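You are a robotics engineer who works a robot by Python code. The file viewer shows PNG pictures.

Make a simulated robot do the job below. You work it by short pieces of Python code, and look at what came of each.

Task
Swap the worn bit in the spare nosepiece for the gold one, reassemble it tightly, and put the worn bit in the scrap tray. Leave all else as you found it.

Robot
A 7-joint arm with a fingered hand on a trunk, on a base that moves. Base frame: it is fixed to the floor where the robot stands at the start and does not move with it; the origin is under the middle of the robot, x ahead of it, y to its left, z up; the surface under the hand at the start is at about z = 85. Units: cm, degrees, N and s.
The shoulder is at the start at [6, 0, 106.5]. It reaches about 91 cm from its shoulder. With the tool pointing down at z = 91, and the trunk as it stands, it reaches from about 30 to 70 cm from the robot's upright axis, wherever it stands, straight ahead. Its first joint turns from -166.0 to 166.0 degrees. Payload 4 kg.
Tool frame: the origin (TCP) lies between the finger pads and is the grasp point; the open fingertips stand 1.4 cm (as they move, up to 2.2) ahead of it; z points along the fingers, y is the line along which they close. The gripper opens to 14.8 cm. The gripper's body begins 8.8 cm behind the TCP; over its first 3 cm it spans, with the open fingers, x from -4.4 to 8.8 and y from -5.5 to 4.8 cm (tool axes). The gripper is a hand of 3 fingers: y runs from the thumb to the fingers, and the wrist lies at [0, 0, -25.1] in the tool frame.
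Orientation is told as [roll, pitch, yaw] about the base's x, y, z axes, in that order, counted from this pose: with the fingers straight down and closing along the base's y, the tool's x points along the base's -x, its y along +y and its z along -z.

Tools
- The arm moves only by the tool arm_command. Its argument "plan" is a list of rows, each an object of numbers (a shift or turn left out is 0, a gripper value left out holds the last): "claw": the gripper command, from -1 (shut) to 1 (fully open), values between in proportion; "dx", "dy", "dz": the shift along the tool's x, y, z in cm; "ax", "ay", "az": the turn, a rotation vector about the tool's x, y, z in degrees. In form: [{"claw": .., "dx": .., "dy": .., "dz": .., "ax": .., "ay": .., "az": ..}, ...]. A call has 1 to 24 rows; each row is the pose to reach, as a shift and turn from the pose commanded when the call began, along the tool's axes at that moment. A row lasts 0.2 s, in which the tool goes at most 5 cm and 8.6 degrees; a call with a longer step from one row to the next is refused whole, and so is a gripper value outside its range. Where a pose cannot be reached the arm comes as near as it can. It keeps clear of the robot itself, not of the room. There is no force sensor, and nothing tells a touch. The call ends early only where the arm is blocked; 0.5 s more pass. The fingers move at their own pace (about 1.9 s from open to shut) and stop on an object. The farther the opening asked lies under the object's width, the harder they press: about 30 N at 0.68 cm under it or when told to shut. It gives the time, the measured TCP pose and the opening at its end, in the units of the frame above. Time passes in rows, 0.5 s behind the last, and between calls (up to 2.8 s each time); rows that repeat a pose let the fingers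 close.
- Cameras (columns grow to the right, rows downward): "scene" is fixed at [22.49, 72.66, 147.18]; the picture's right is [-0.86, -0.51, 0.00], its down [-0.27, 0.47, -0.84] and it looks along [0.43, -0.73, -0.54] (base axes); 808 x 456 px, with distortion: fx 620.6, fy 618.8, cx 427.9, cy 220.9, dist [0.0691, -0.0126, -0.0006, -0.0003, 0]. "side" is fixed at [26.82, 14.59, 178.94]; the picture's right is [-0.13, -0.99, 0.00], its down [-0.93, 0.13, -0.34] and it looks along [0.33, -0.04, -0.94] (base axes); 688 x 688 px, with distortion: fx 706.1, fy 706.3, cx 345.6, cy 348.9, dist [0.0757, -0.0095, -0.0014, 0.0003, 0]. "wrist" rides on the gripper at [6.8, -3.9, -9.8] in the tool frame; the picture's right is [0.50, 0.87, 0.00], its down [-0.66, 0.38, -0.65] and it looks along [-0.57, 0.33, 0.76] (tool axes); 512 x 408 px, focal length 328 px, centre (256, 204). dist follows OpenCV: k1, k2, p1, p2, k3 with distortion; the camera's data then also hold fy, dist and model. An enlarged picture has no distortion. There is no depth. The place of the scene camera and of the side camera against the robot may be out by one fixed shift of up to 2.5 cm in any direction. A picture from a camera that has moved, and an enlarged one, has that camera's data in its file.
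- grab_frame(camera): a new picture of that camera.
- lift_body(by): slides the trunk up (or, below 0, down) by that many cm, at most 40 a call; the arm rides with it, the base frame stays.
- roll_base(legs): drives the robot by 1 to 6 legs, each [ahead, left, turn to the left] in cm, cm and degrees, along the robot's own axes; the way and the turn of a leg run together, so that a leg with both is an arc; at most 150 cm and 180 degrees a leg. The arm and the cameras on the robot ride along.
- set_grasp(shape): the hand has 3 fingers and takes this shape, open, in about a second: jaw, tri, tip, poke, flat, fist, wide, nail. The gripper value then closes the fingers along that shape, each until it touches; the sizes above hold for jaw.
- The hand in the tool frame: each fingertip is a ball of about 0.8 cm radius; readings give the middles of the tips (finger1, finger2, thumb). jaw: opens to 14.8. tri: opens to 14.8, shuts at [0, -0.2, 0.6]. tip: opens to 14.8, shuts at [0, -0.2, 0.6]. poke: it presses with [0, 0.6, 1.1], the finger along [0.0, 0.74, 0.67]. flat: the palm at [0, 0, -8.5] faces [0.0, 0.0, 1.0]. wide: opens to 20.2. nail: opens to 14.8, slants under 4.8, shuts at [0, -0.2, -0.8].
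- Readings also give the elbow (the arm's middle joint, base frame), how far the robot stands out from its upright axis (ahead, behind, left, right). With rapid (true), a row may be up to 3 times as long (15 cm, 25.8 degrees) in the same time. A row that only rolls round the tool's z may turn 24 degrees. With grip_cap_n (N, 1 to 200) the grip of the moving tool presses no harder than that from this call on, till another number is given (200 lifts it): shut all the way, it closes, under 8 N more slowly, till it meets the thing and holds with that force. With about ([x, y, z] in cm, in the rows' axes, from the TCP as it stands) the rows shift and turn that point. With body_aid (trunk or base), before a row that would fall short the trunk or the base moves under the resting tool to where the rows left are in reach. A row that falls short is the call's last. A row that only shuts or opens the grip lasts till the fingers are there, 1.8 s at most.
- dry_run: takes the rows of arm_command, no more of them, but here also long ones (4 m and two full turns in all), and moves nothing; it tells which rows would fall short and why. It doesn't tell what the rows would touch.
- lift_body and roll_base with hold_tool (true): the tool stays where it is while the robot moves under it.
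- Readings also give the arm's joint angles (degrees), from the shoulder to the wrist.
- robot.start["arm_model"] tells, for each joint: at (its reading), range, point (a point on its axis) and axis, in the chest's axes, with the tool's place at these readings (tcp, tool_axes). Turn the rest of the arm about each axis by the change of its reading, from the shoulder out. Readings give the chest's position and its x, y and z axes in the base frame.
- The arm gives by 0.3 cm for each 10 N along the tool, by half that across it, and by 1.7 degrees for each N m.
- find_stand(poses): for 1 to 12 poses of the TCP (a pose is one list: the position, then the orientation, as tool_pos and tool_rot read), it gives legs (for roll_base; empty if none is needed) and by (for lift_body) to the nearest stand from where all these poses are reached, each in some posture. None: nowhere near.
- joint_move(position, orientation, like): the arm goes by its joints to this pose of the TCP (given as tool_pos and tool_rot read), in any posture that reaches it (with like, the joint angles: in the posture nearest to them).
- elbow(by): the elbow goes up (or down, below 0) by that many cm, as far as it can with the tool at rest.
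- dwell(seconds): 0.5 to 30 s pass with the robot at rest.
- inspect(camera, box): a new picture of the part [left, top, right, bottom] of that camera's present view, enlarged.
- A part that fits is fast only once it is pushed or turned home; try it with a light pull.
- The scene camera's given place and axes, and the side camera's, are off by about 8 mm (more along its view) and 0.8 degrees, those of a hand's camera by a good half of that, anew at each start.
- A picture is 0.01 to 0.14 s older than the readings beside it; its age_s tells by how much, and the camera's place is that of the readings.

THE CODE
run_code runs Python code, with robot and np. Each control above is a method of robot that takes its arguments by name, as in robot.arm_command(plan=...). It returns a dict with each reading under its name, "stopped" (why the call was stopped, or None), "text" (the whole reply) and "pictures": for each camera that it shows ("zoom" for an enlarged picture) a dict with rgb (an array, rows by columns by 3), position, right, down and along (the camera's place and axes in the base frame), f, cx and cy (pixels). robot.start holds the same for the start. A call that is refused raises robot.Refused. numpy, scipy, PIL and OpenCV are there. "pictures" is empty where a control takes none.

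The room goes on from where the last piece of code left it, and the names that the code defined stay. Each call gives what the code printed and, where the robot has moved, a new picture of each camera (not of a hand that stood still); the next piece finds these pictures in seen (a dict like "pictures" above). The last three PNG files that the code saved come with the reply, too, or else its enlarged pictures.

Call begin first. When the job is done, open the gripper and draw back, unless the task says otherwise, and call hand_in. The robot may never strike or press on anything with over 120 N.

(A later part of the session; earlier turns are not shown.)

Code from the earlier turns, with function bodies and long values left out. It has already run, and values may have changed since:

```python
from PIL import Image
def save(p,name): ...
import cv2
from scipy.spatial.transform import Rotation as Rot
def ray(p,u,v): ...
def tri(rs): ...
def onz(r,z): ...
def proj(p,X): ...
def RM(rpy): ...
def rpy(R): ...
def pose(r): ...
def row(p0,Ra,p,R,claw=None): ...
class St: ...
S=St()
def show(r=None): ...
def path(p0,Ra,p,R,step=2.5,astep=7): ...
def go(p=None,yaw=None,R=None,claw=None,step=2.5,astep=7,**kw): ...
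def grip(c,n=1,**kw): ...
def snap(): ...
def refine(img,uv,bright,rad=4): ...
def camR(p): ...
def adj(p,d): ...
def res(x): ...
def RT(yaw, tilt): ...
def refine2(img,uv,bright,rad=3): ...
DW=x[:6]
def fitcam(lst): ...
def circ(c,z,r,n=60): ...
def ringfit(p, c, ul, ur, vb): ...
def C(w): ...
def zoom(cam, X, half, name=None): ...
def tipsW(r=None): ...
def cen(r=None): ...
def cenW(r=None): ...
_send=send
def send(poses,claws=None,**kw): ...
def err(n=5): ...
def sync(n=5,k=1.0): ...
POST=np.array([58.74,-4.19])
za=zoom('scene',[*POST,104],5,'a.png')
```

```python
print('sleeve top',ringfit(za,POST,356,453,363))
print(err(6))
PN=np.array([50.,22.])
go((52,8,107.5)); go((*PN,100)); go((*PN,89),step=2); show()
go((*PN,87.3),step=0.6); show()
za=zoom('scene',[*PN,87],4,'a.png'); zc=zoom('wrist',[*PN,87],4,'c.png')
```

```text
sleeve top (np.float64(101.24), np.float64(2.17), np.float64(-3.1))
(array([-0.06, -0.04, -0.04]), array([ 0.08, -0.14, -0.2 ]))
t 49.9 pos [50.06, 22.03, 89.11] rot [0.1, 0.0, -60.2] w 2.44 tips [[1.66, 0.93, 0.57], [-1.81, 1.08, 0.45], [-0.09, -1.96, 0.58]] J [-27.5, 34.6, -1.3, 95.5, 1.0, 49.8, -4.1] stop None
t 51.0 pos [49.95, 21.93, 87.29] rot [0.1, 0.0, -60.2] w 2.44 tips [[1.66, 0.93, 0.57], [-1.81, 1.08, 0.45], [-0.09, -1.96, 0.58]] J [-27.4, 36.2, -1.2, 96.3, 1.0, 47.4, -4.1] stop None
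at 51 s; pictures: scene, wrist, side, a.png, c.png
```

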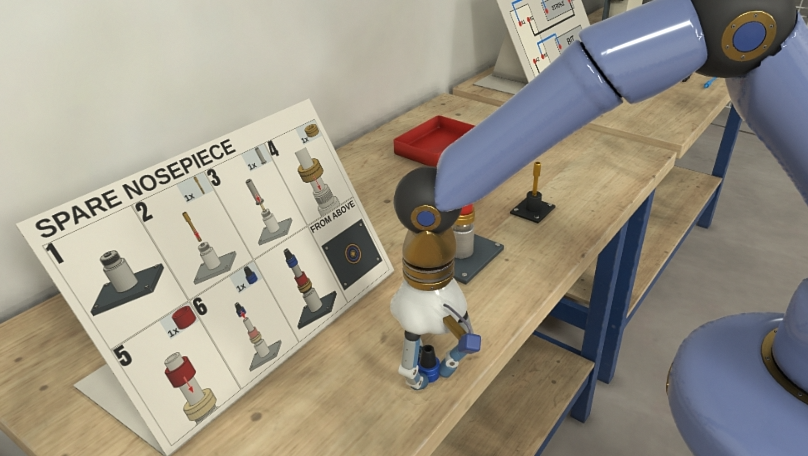

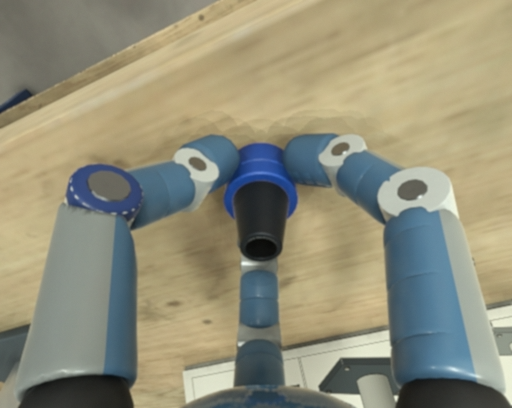

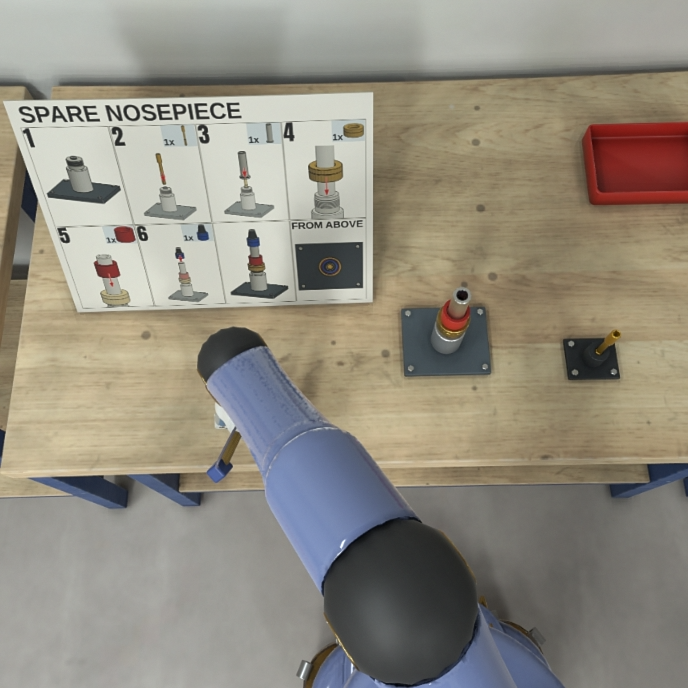

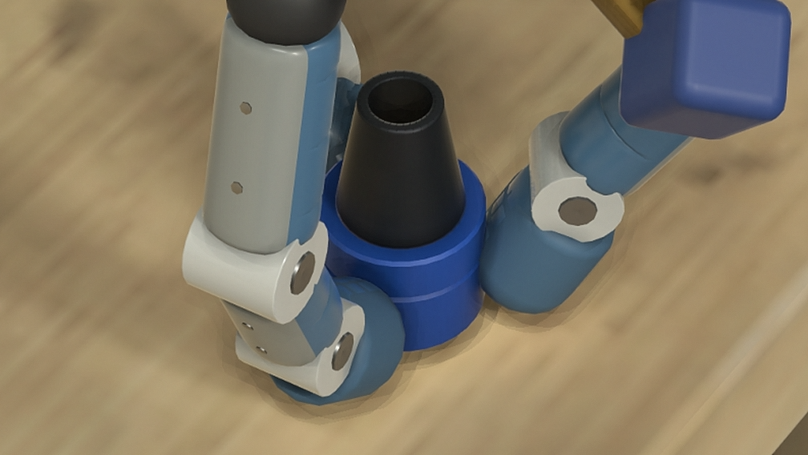

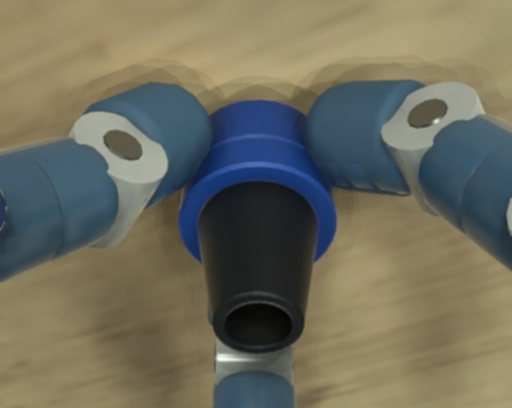

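```python
def shift(a,b,box,m=60):
    l,t,r_,bt=box; A=a['rgb'][t:bt,l:r_].astype(np.float32)
    L,T=max(0,l-m),max(0,t-m); B=b['rgb'][T:bt+m,L:r_+m].astype(np.float32)
    c=cv2.matchTemplate(B,A,cv2.TM_CCOEFF_NORMED); j,i=np.unravel_index(c.argmax(),c.shape)
    def sub(f0,f1,f2): 
        d=f0-2*f1+f2; return 0 if d==0 else 0.5*(f0-f2)/d
    di=sub(*c[j,i-1:i+2]) if 0<i<c.shape[1]-1 else 0; dj=sub(*c[j-1:j+2,i]) if 0<j<c.shape[0]-1 else 0
    return np.array([L+i+di-l,T+j+dj-t,c.max()])
z0=za
print('px per cm down',proj(za,[*PN,89])-proj(za,[*PN,90]))
for z in (87.1,86.9,86.75,86.6,86.45):
    go((*PN,z)); z1=zoom('scene',[*PN,87],4); s=shift(z0,z1,(355,65,450,135)); s2=shift(z0,z1,(535,170,625,240)); print(z,S.r['tool_pos'],s,s2)
    if (87.3-z)*35-s[1]>7: break
save(z1,'a.png')
```

```text
px per cm down [ 0.24 42.16]
87.1 [50.12, 22.07, 87.03] [-4.75  7.91  1.  ] [-5.07  7.98  1.  ]
86.9 [49.98, 22.06, 87.04] [-5.99 14.6   0.99] [-6.57 14.54  0.98]
86.75 [50.04, 22.1, 86.75] [-6.63 20.95  0.99] [-7.4  20.79  0.99]
86.6 [50.04, 22.1, 86.72] [-7.83 27.72  0.99] [-8.76 27.31  0.99]
86.45 [50.18, 22.1, 86.54] [-6.51 32.34  0.97] [-6.93 31.59  0.98]
at 54 s; pictures: scene, wrist, side, a.png
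```

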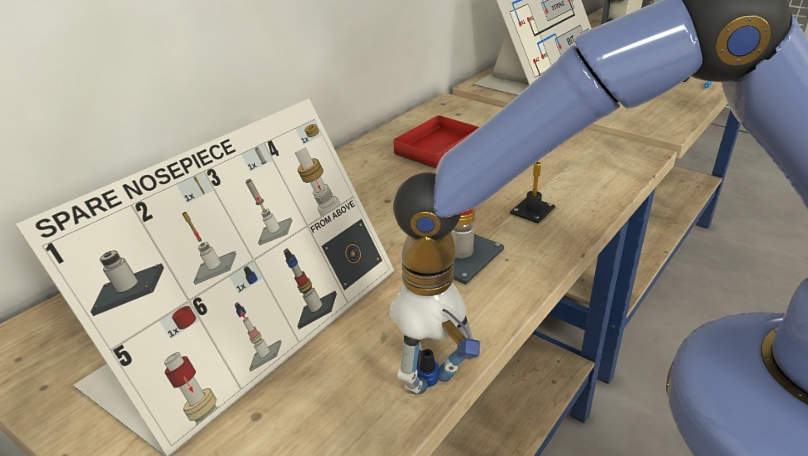

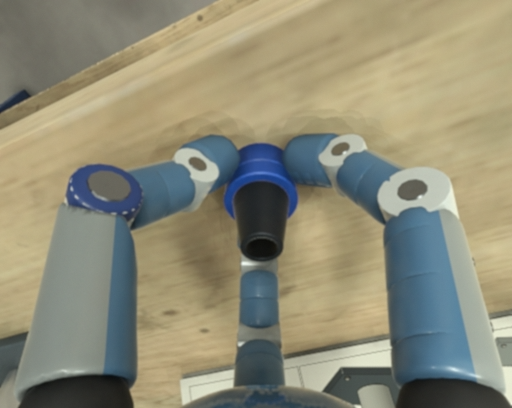

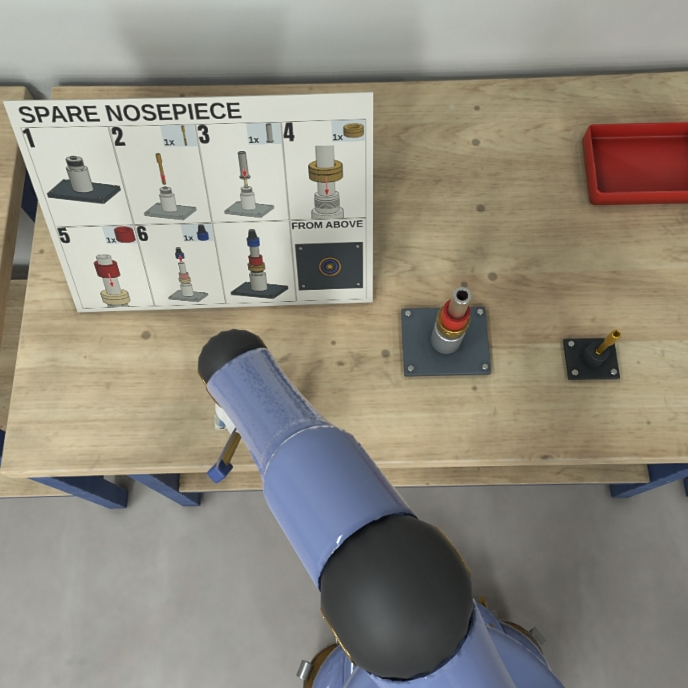

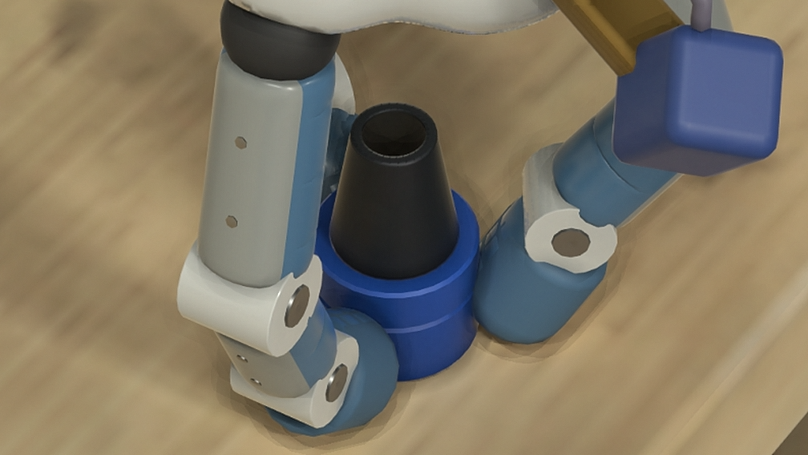

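```python
for z in (86.3,):
    go((*PN,z)); z1=zoom('scene',[*PN,87],4); s=shift(z0,z1,(355,65,450,135)); s2=shift(z0,z1,(535,170,625,240)); print(z,S.r['tool_pos'],s,s2); show()
save(z1,'a.png')
```

```text
86.3 [50.18, 22.1, 86.52] [-6.51 32.35  0.97] [-7.32 32.28  0.99]
t 55.2 pos [50.18, 22.1, 86.52] rot [0.1, 0.0, -60.2] w 2.45 tips [[1.66, 0.93, 0.57], [-1.81, 1.08, 0.45], [0.02, -1.85, 0.49]] J [-27.5, 37.1, -1.2, 96.3, 1.0, 46.5, -4.0] stop None
at 55 s; pictures: scene, wrist, side, a.png
```

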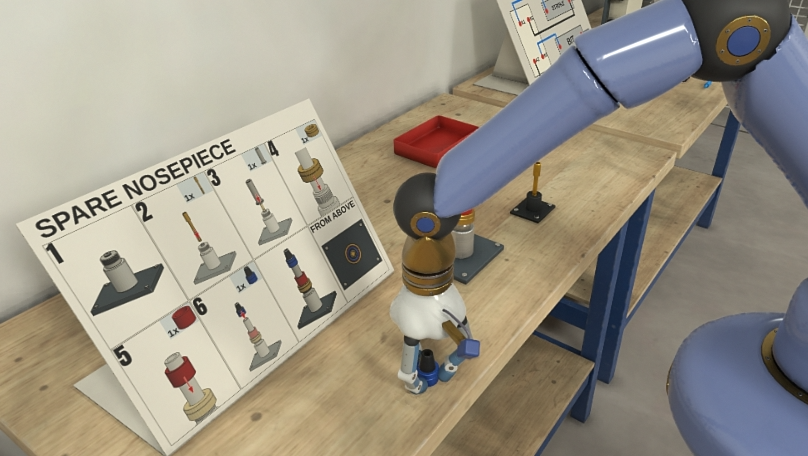

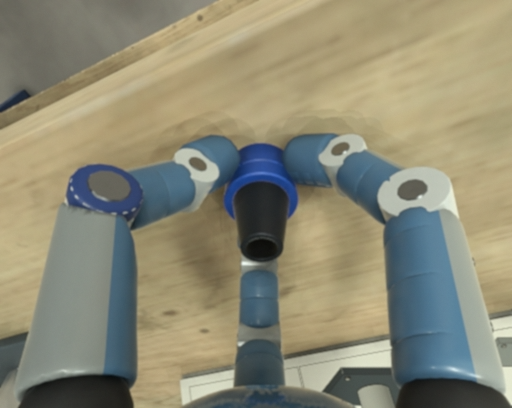

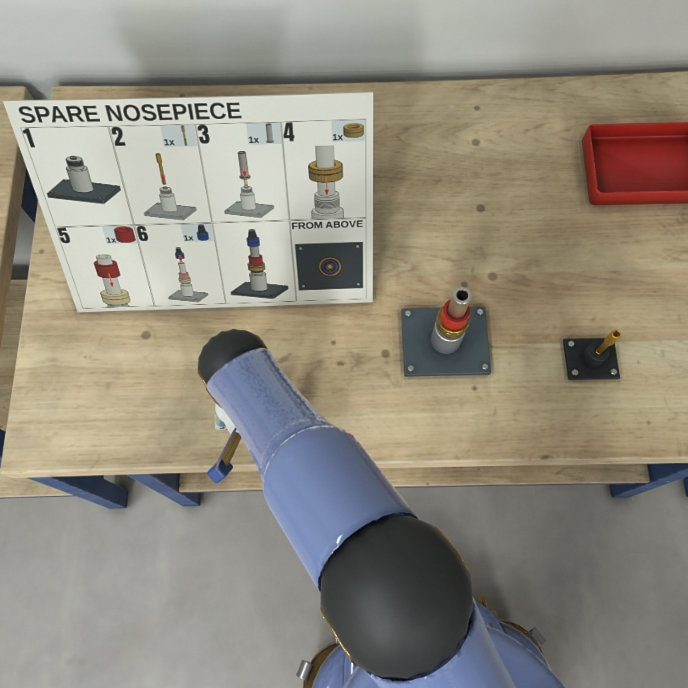

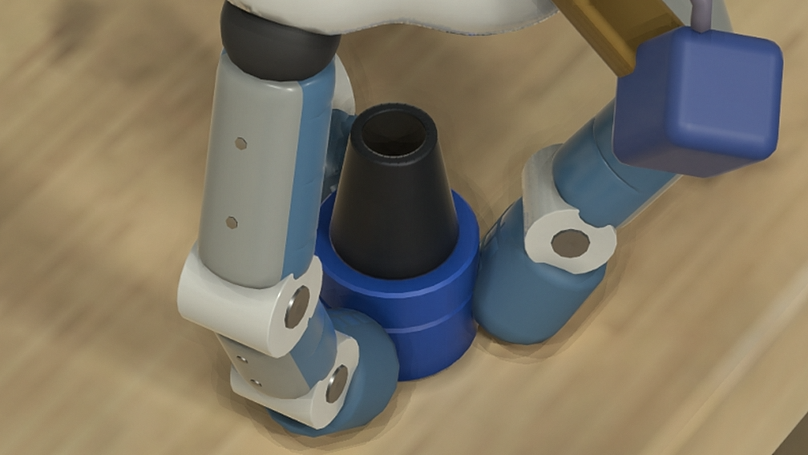

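```python
go((*PN,86.5)); grip(C(3.4),2); grip(C(5.2),2); show()
z1=zoom('scene',[*PN,87],4,'a.png'); print(shift(z0,z1,(355,65,450,135))); ZNOSE=z1
go((*PN,93),step=1.5); go((52,10,106)); go((*POST,105)); 
go((*POST,98),step=1.5,claw=C(5.6)); go((*POST,96.2),step=0.6); show()
r=grip(-1,3,grip_cap_n=8); show(); print(cen(),cenW())
za=zoom('scene',[*POST,96],4,'b.png'); zc=zoom('wrist',[*POST,97],4,'c.png')
```

```text
t 58.3 pos [50.18, 22.1, 86.58] rot [0.1, 0.0, -60.2] w 5.19 tips [[3.01, 1.64, 0.55], [-3.05, 1.71, 0.6], [-0.04, -3.45, 0.64]] J [-27.5, 37.0, -1.2, 96.3, 1.0, 46.6, -4.0] stop None
[-6.49 32.54  0.95]
t 65.9 pos [58.7, -4.21, 96.22] rot [0.1, -0.1, -60.2] w 5.56 tips [[3.12, 1.79, 0.54], [-3.16, 1.79, 0.67], [-0.09, -3.61, 0.63]] J [-0.8, 34.8, -8.2, 81.5, 5.3, 64.1, -38.1] stop None
t 67.8 pos [58.69, -4.22, 96.23] rot [0.1, -0.1, -60.2] w 2.89 tips [[2.04, 1.24, 0.63], [-1.98, 1.23, 0.65], [-0.04, -2.23, 0.57]] J [-0.8, 34.8, -8.2, 81.5, 5.3, 64.1, -38.1] stop None
(array([0.03, 0.08, 0.62]), np.float64(2.315872200954591)) (array([58.75, -4.15, 95.61]), np.float64(3.0317444019091817))
at 68 s; pictures: scene, wrist, side, a.png, b.png, c.png
```

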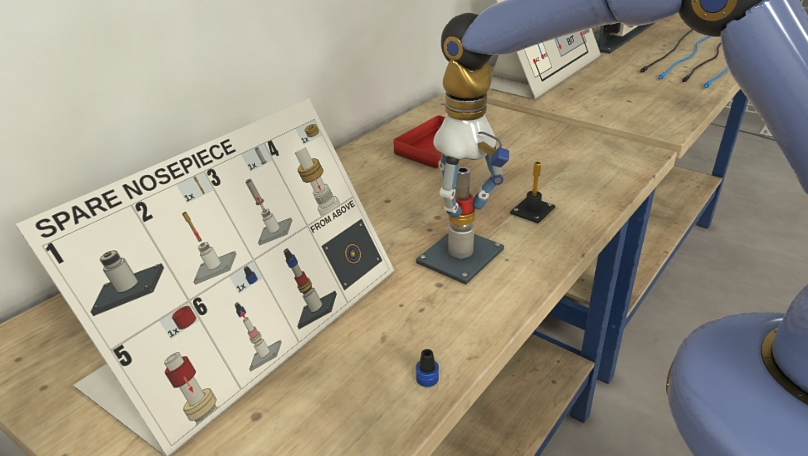

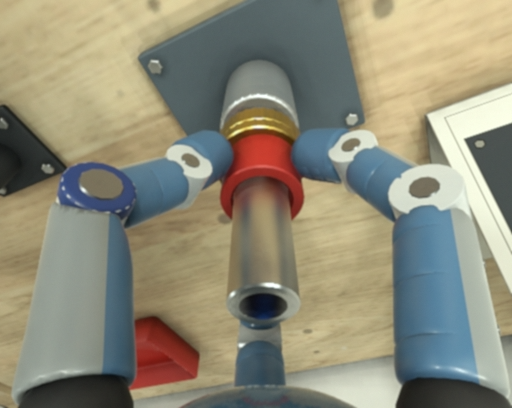

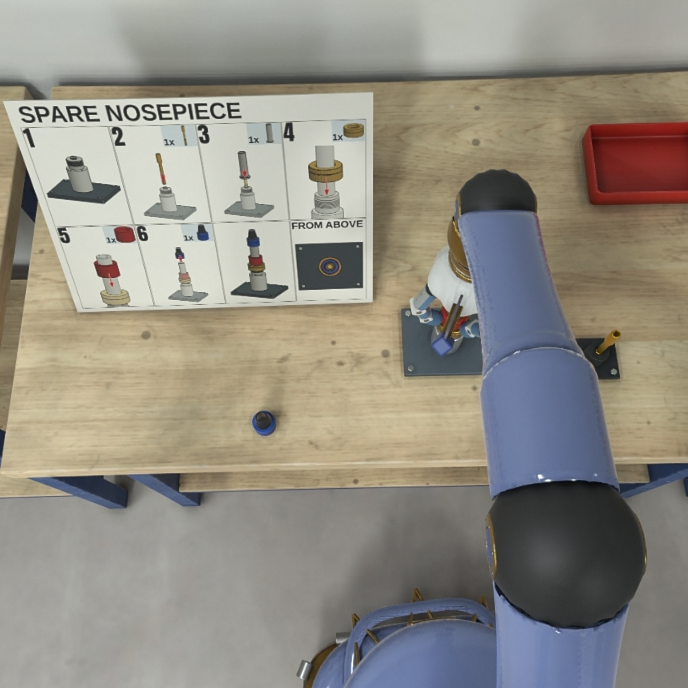

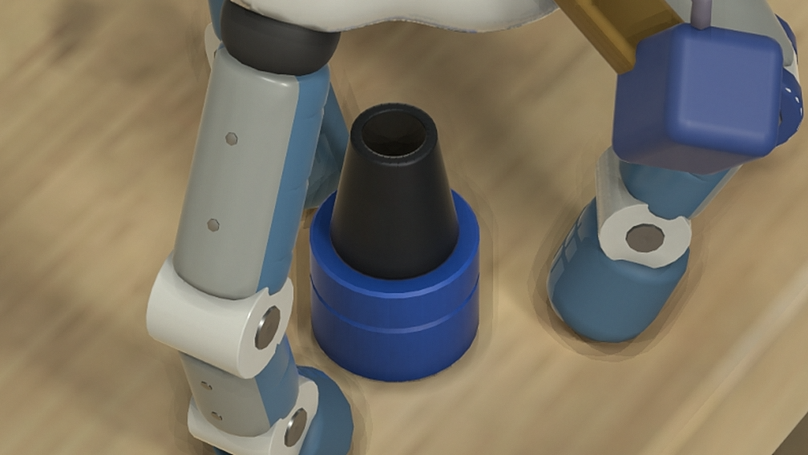

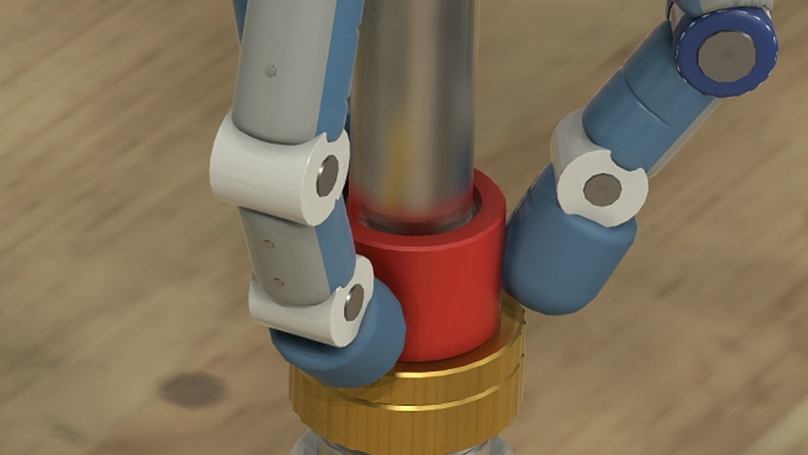

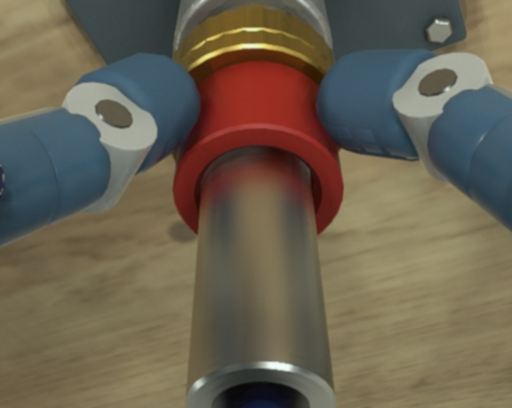

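```python
grip(-1,1,grip_cap_n=12)
go((*POST,97.2),step=0.4); show()
go((*POST,103.6),step=0.8); show()
zb=zoom('scene',[*POST,101.5],4,'a.png'); zc=zoom('wrist',[*POST,102],3.5,'b.png'); RINGREF=(zb,zc)
go((*POST,105.5),step=1)
PR=np.array([57.,16.5])
go((55,8,105)); go((*PR,98)); go((*PR,89),step=2); go((*PR,87.3),step=0.6); show()
z0=zoom('scene',[*PR,87],4,'c.png')
```

```text
t 69.3 pos [58.67, -4.16, 97.2] rot [0.1, -0.1, -60.2] w 2.89 tips [[2.01, 1.13, 0.61], [-1.91, 1.14, 0.55], [0.04, -2.1, 0.61]] J [-0.8, 34.2, -8.2, 80.6, 5.2, 65.6, -38.0] stop None
t 71.3 pos [58.6, -4.16, 103.64] rot [0.2, -0.1, -60.2] w 2.89 tips [[2.01, 1.13, 0.61], [-1.91, 1.14, 0.55], [0.04, -2.1, 0.61]] J [-0.7, 31.4, -8.2, 73.4, 4.5, 75.4, -37.4] stop None
t 77.6 pos [57.02, 16.54, 87.26] rot [0.2, 0.4, -60.2] w 2.79 tips [[1.99, 1.27, 0.61], [-1.95, 1.32, 0.54], [0.0, -1.98, 0.58]] J [-20.7, 42.7, -4.4, 84.0, 4.2, 53.4, -14.8] stop None
at 78 s; pictures: scene, wrist, side, a.png, b.png, c.png
```

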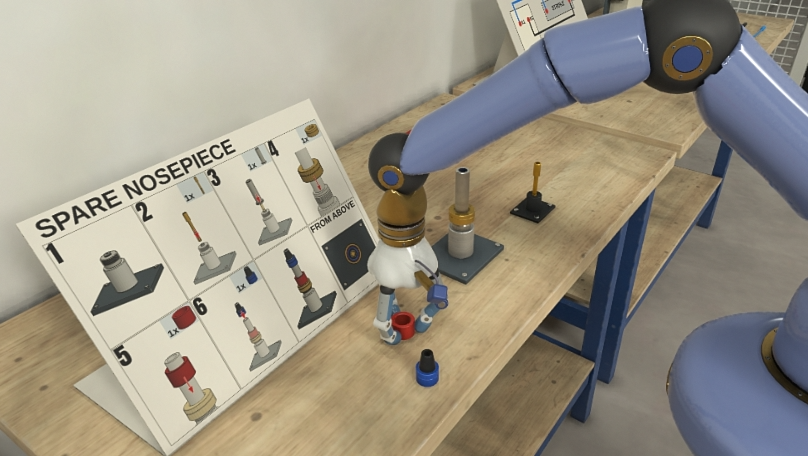

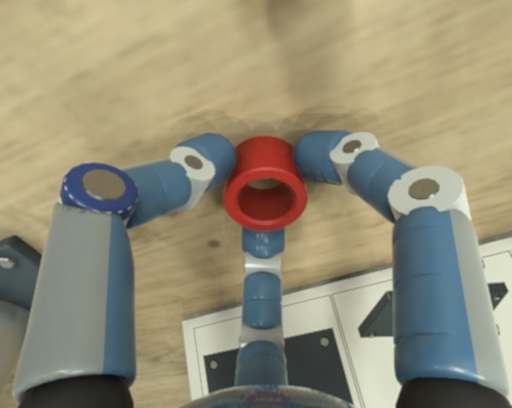

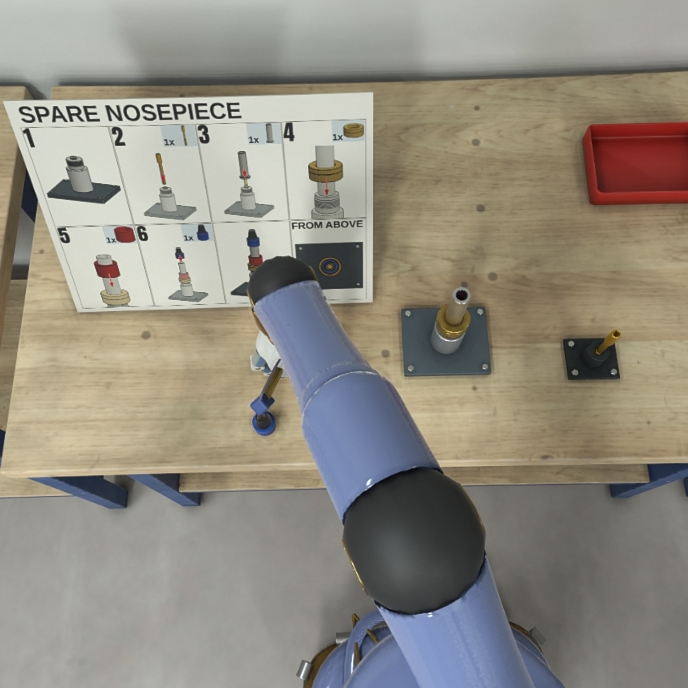

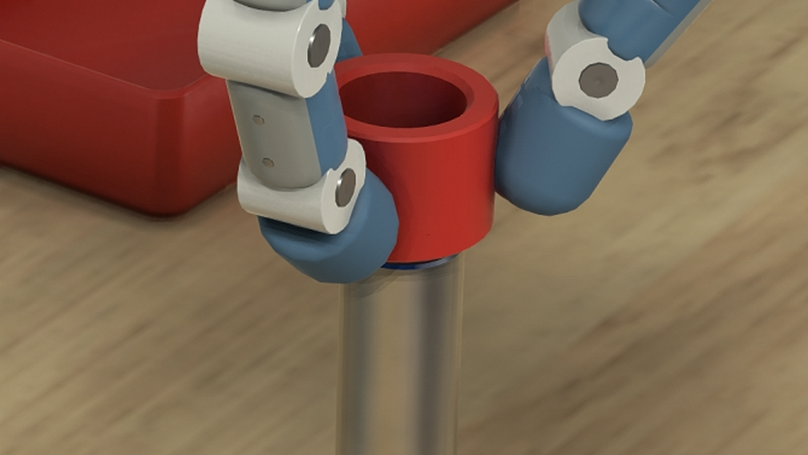

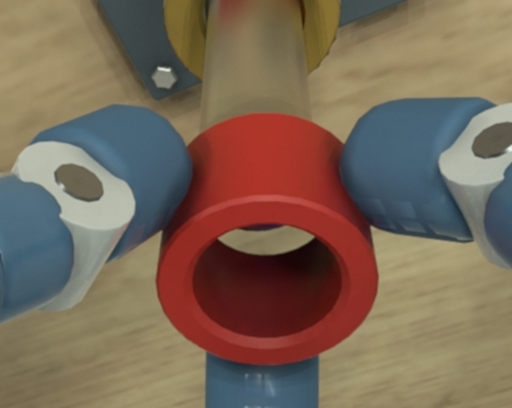

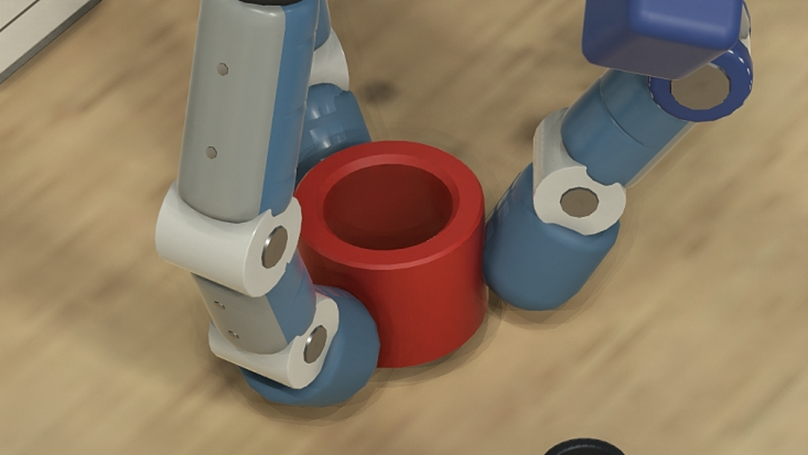

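```python
def setdown(xy,zs,box,zref,half=4,z0=None):
    z0=z0 or zoom('scene',[*xy,zref],half); k=(proj(z0,[*xy,zref-1])-proj(z0,[*xy,zref]))[1]; zs0=S.p[2]
    for z in zs:
        go((*xy,z)); z1=zoom('scene',[*xy,zref],half); s=shift(z0,z1,box); zt=zs0-s[1]/k
        print(z,S.r['tool_pos'],s,'seen z %.2f'%zt)
        if zt-z>0.13: break
    return zt,z1
zt,z1=setdown(PR,(87.0,86.85,86.7,86.55,86.4),(370,135,480,275),87,z0=z0)
go((*PR,zt)); grip(C(3.8),2); grip(C(5.4),2); show(); ZRING=zoom('scene',[*PR,87],4,'a.png'); ZR=zt
go((*PR,93),step=1.5); go((56,8,105)); go((*POST,105),claw=C(6.5))
NUT0=zoom('scene',[*POST,93.3],3.5,'b.png')
```

```text
87.0 [56.94, 16.65, 87.19] [ 0.18 10.76  0.99] seen z 87.05
86.85 [56.99, 16.48, 86.83] [-1.17 19.78  0.99] seen z 86.83
86.7 [57.04, 16.7, 86.8] [-1.2  22.04  0.99] seen z 86.78
86.55 [57.02, 16.63, 86.66] [-0.27 25.27  0.98] seen z 86.71
t 82.8 pos [57.03, 16.64, 86.78] rot [0.0, 0.5, -60.2] w 5.19 tips [[2.97, 1.71, 0.71], [-3.07, 1.75, 0.63], [-0.02, -3.53, 0.57]] J [-20.6, 43.2, -4.3, 84.2, 4.2, 52.7, -14.9] stop None
at 87 s; pictures: scene, wrist, side, a.png, b.png
```

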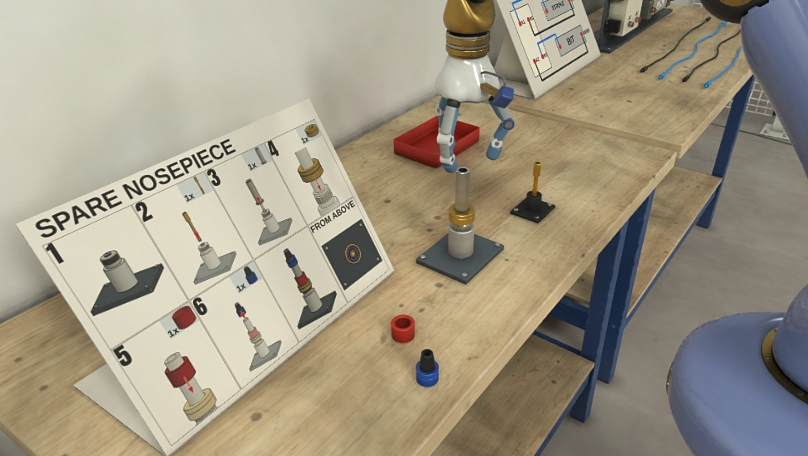

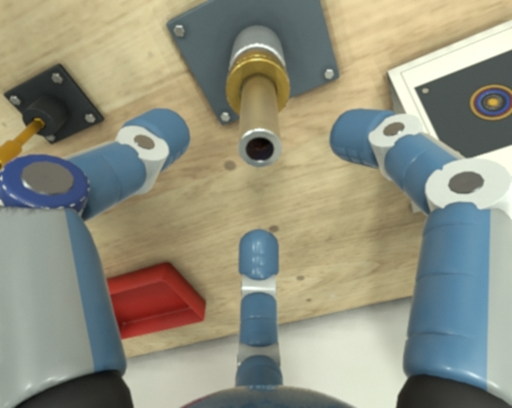

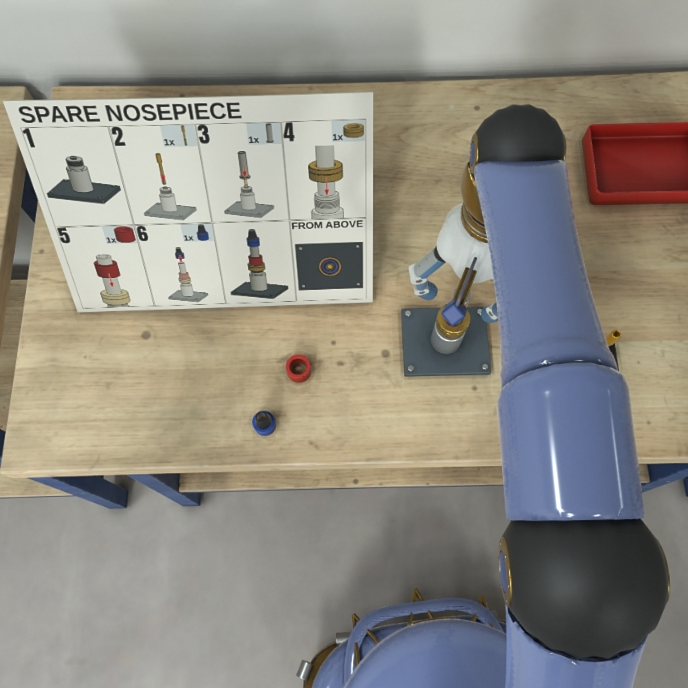

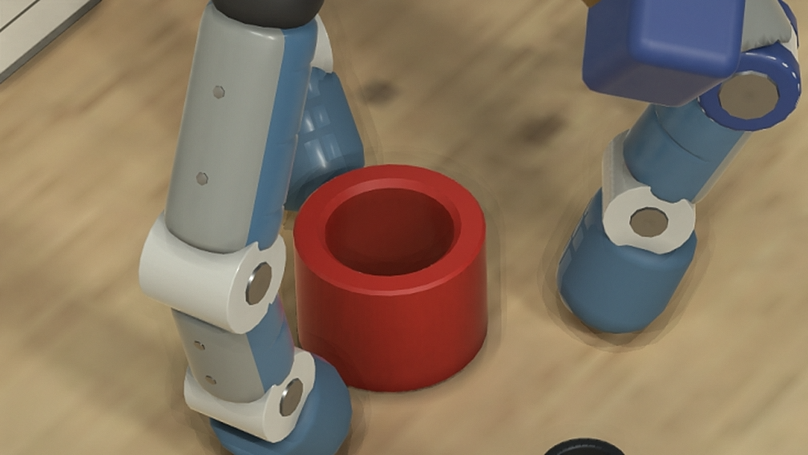

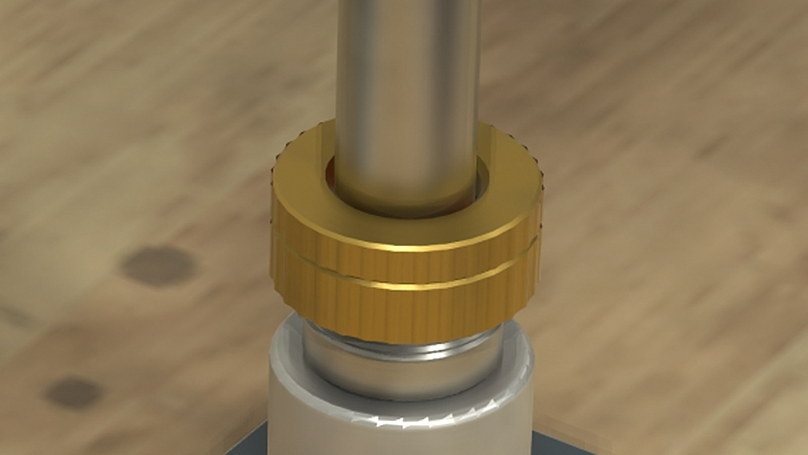

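```python
def turn(yaw0,yaw1,z0,z1,xy=None,astep=10,claw=None,**kw):
    xy=POST if xy is None else xy
    n=max(1,int(np.ceil(abs(yaw1-yaw0)/astep)))
    ps=[(np.array([*xy,z0+(z1-z0)*k/n]),RM([0,0,yaw0+(yaw1-yaw0)*k/n])) for k in range(1,n+1)]
    return send(ps,None if claw is None else [claw]*n,**kw)
turn(-60,-150,105,105,astep=15); show()
go((*POST,96),step=1.5); go((*POST,93.95),step=0.6); show()
r=grip(-1,3,grip_cap_n=8); show(); print(cen(),cenW())
za=zoom('scene',[*POST,93.3],3.5,'a.png'); zc=zoom('wrist',[*POST,93.8],3.5,'c.png')
```

```text
t 88.8 pos [58.63, -4.18, 105.01] rot [-0.1, 0.1, -150.4] w 6.38 tips [[3.5, 1.95, 0.7], [-3.47, 1.96, 0.7], [-0.04, -4.07, 0.58]] J [-11.6, 33.1, -26.6, 71.4, 14.6, 78.7, 46.4] stop None
t 91.7 pos [58.64, -4.2, 93.92] rot [-0.1, 0.1, -150.1] w 6.38 tips [[3.5, 1.95, 0.7], [-3.47, 1.96, 0.7], [-0.04, -4.07, 0.58]] J [-11.3, 38.2, -24.2, 83.1, 16.8, 62.3, 44.0] stop None
t 93.6 pos [58.7, -4.14, 93.93] rot [-0.1, 0.1, -150.1] w 3.77 tips [[2.27, 1.23, 0.54], [-2.4, 1.24, 0.54], [-0.01, -2.55, 0.54]] J [-11.3, 38.3, -24.2, 83.0, 16.8, 62.3, 44.0] stop None
(array([-0.07,  0.06,  0.54]), np.float64(2.612941282473357)) (array([58.67, -4.23, 93.39]), np.float64(3.6258825649467137))
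at 94 s; pictures: scene, wrist, side, a.png, c.png
```

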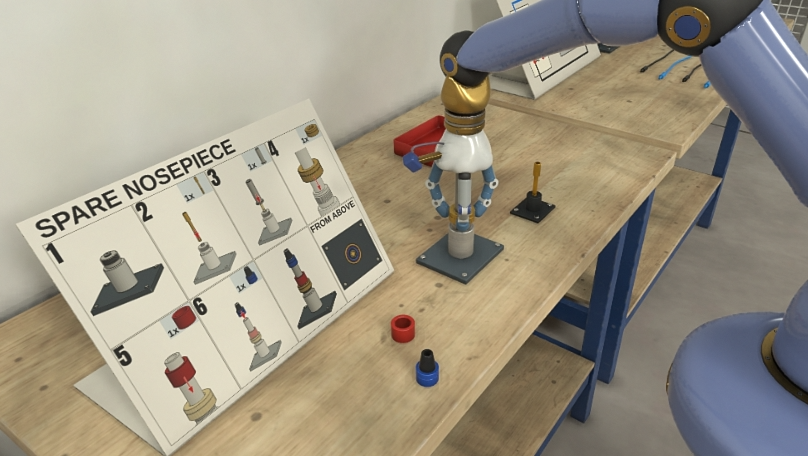

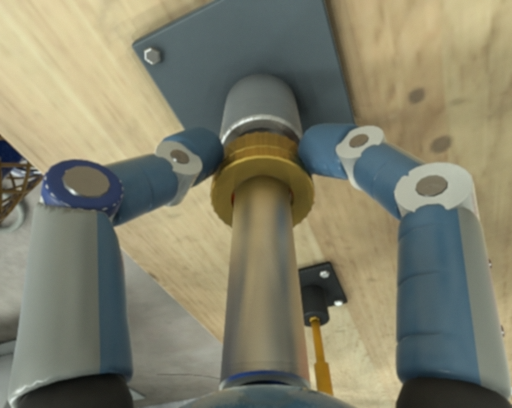

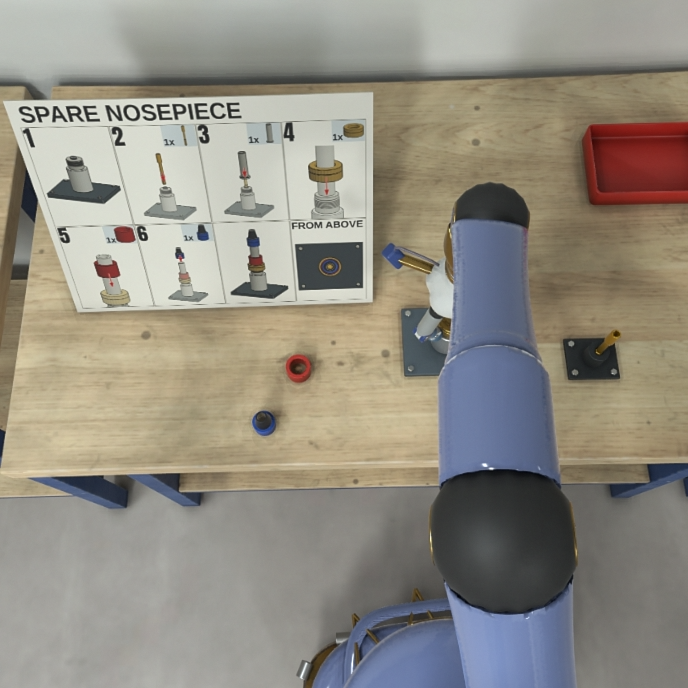

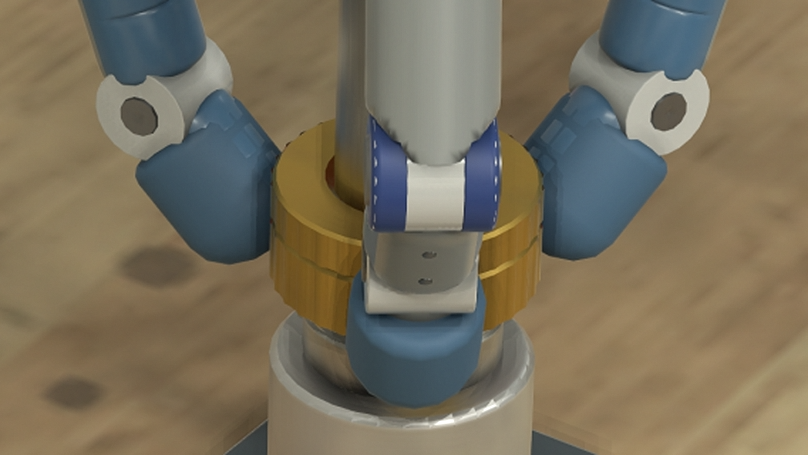

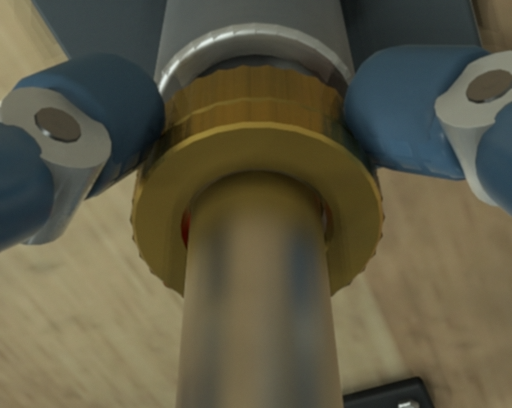

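```python
POST=np.array([58.73,-4.19])
def wz(box=(176,100,346,236),name=None):
    z=robot.inspect(camera='wrist',box=list(box))['pictures']['zoom']
    if name: save(z,name)
    return adj(z,DW)
def fang(r=None):
    t=np.array((r or S.r)['fingertips']); a=np.degrees(np.arctan2(t[:,1],t[:,0]))-np.array([30,150,-90]); return a.mean().round(1)
grip(-1,2,grip_cap_n=40); show()
ims=[wz()['rgb']]
y=-150
for y1 in (-147,-144,-140,-135,-130):
    turn(y,y1,93.95,93.95,astep=3); y=y1; print(y,S.r['tool_rot'],S.r['tool_pos'],fang(),S.r['width'],S.r['fingertips'])
    ims.append(wz()['rgb'])
Image.fromarray(np.vstack([np.hstack(ims[:3]),np.hstack(ims[3:])])).save('a.png')
```

```text
t 94.6 pos [58.68, -4.1, 93.91] rot [-0.1, 0.1, -150.1] w 3.55 tips [[2.27, 1.23, 0.54], [-2.26, 1.21, 0.58], [0.08, -2.33, 0.57]] J [-11.4, 38.2, -24.2, 83.1, 16.8, 62.2, 44.0] stop None
-147 [0.0, 0.1, -147.1] [58.65, -4.12, 93.92] 2.5 3.51 [[2.2, 1.28, 0.54], [-2.36, 1.09, 0.65], [0.08, -2.33, 0.57]]
-144 [0.1, 0.1, -144.2] [58.56, -4.07, 93.87] 2.0 3.58 [[2.21, 1.4, 0.55], [-2.29, 1.17, 0.57], [0.03, -2.28, 0.5]]
-140 [0.0, 0.1, -140.2] [58.55, -4.08, 93.87] 2.0 3.58 [[2.21, 1.4, 0.55], [-2.29, 1.17, 0.57], [0.03, -2.28, 0.5]]
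-135 [-0.1, 0.0, -135.0] [58.53, -4.1, 93.88] 1.2 3.55 [[2.29, 1.32, 0.61], [-2.29, 1.17, 0.57], [0.03, -2.28, 0.5]]
-130 [0.0, 0.0, -130.4] [58.49, -4.18, 93.84] 0.2 3.57 [[2.29, 1.32, 0.61], [-2.23, 1.29, 0.59], [0.03, -2.28, 0.5]]
at 98 s; pictures: scene, wrist, side, a.png
```

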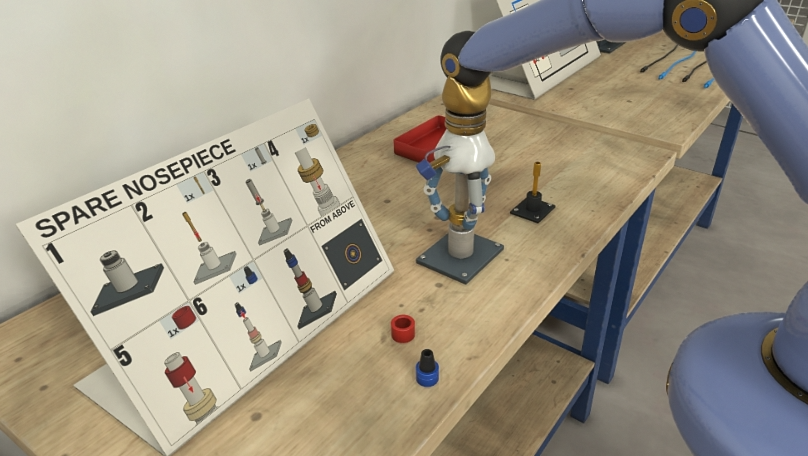

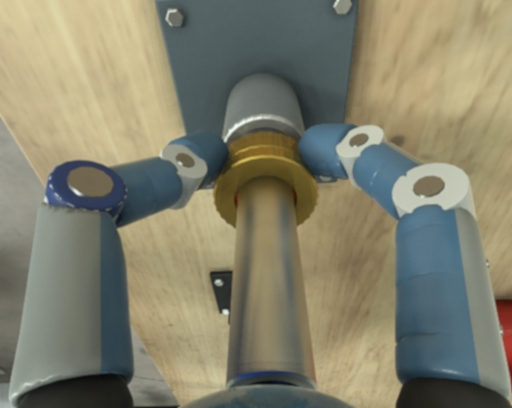

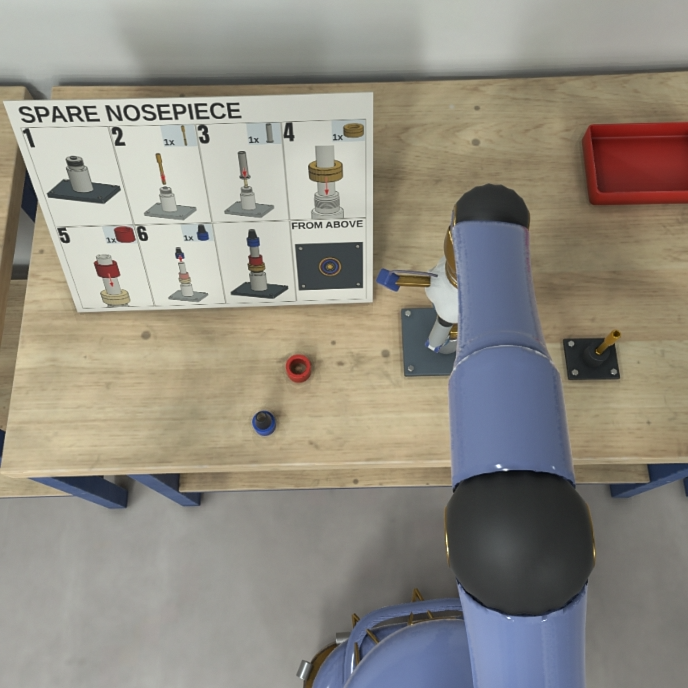

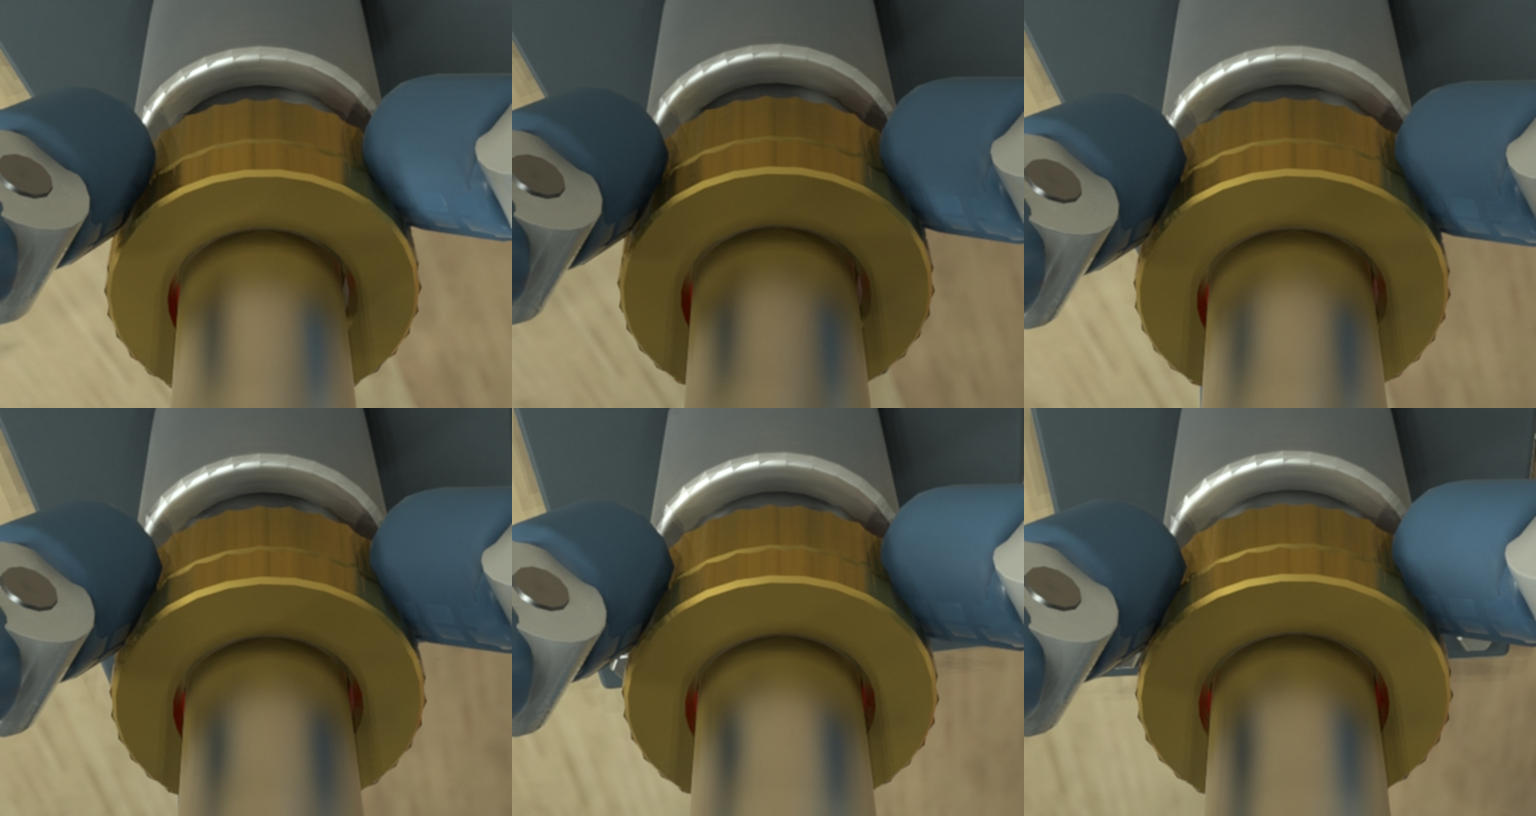

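```python
grip(-1,1,grip_cap_n=20)
ims=[wz()['rgb']]
y=-130; z=93.95
for y1 in (-90,-50,-10,30):
    turn(y,y1,z,z+0.025,astep=8); y=y1; z+=0.025; print(y,S.r['tool_rot'],S.r['tool_pos'],fang(),S.r['width'],cen()[0],S.r['joint angles'])
    ims.append(wz()['rgb'])
grip(C(6),2); ims.append(wz()['rgb'])
Image.fromarray(np.vstack([np.hstack(ims[:3]),np.hstack(ims[3:])])).save('a.png')
turn(30,-90,z,z,astep=15)
def nutz(name=None):
    z1=zoom('scene',[58.74,-4.19,93.3],3.5,name); s=shift(NUT0,z1,(370,235,450,300),m=90); k=(proj(z1,[*POST,93])-proj(z1,[*POST,94]))[1]
    print('nut rise %.3f'%(-s[1]/k),s); return -s[1]/k
nutz('b.png')
```

```text
-90 [-0.1, -0.1, -90.2] [58.56, -4.32, 93.89] -0.8 3.52 [0.04 0.13 0.61] [-2.3, 36.5, -10.5, 83.1, 7.2, 61.2, -9.5]
-50 [-0.1, -0.1, -50.2] [58.59, -4.33, 93.92] -1.2 3.48 [-0.07  0.12  0.53] [3.6, 36.0, -1.5, 83.2, 0.8, 60.8, -45.1]
-10 [-0.1, 0.0, -10.3] [58.61, -4.34, 93.94] 0.6 3.49 [-0.14  0.05  0.57] [9.7, 36.2, 7.6, 83.2, -5.2, 60.9, -80.8]
30 [0.0, -0.1, 29.7] [58.67, -4.29, 93.95] 0.6 3.54 [-0.14  0.05  0.57] [14.5, 36.8, 14.7, 83.2, -10.0, 61.2, -117.6]
nut rise 0.070 [-0.08 -3.8   0.97]
at 108 s; pictures: scene, wrist, side, a.png, b.png
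```

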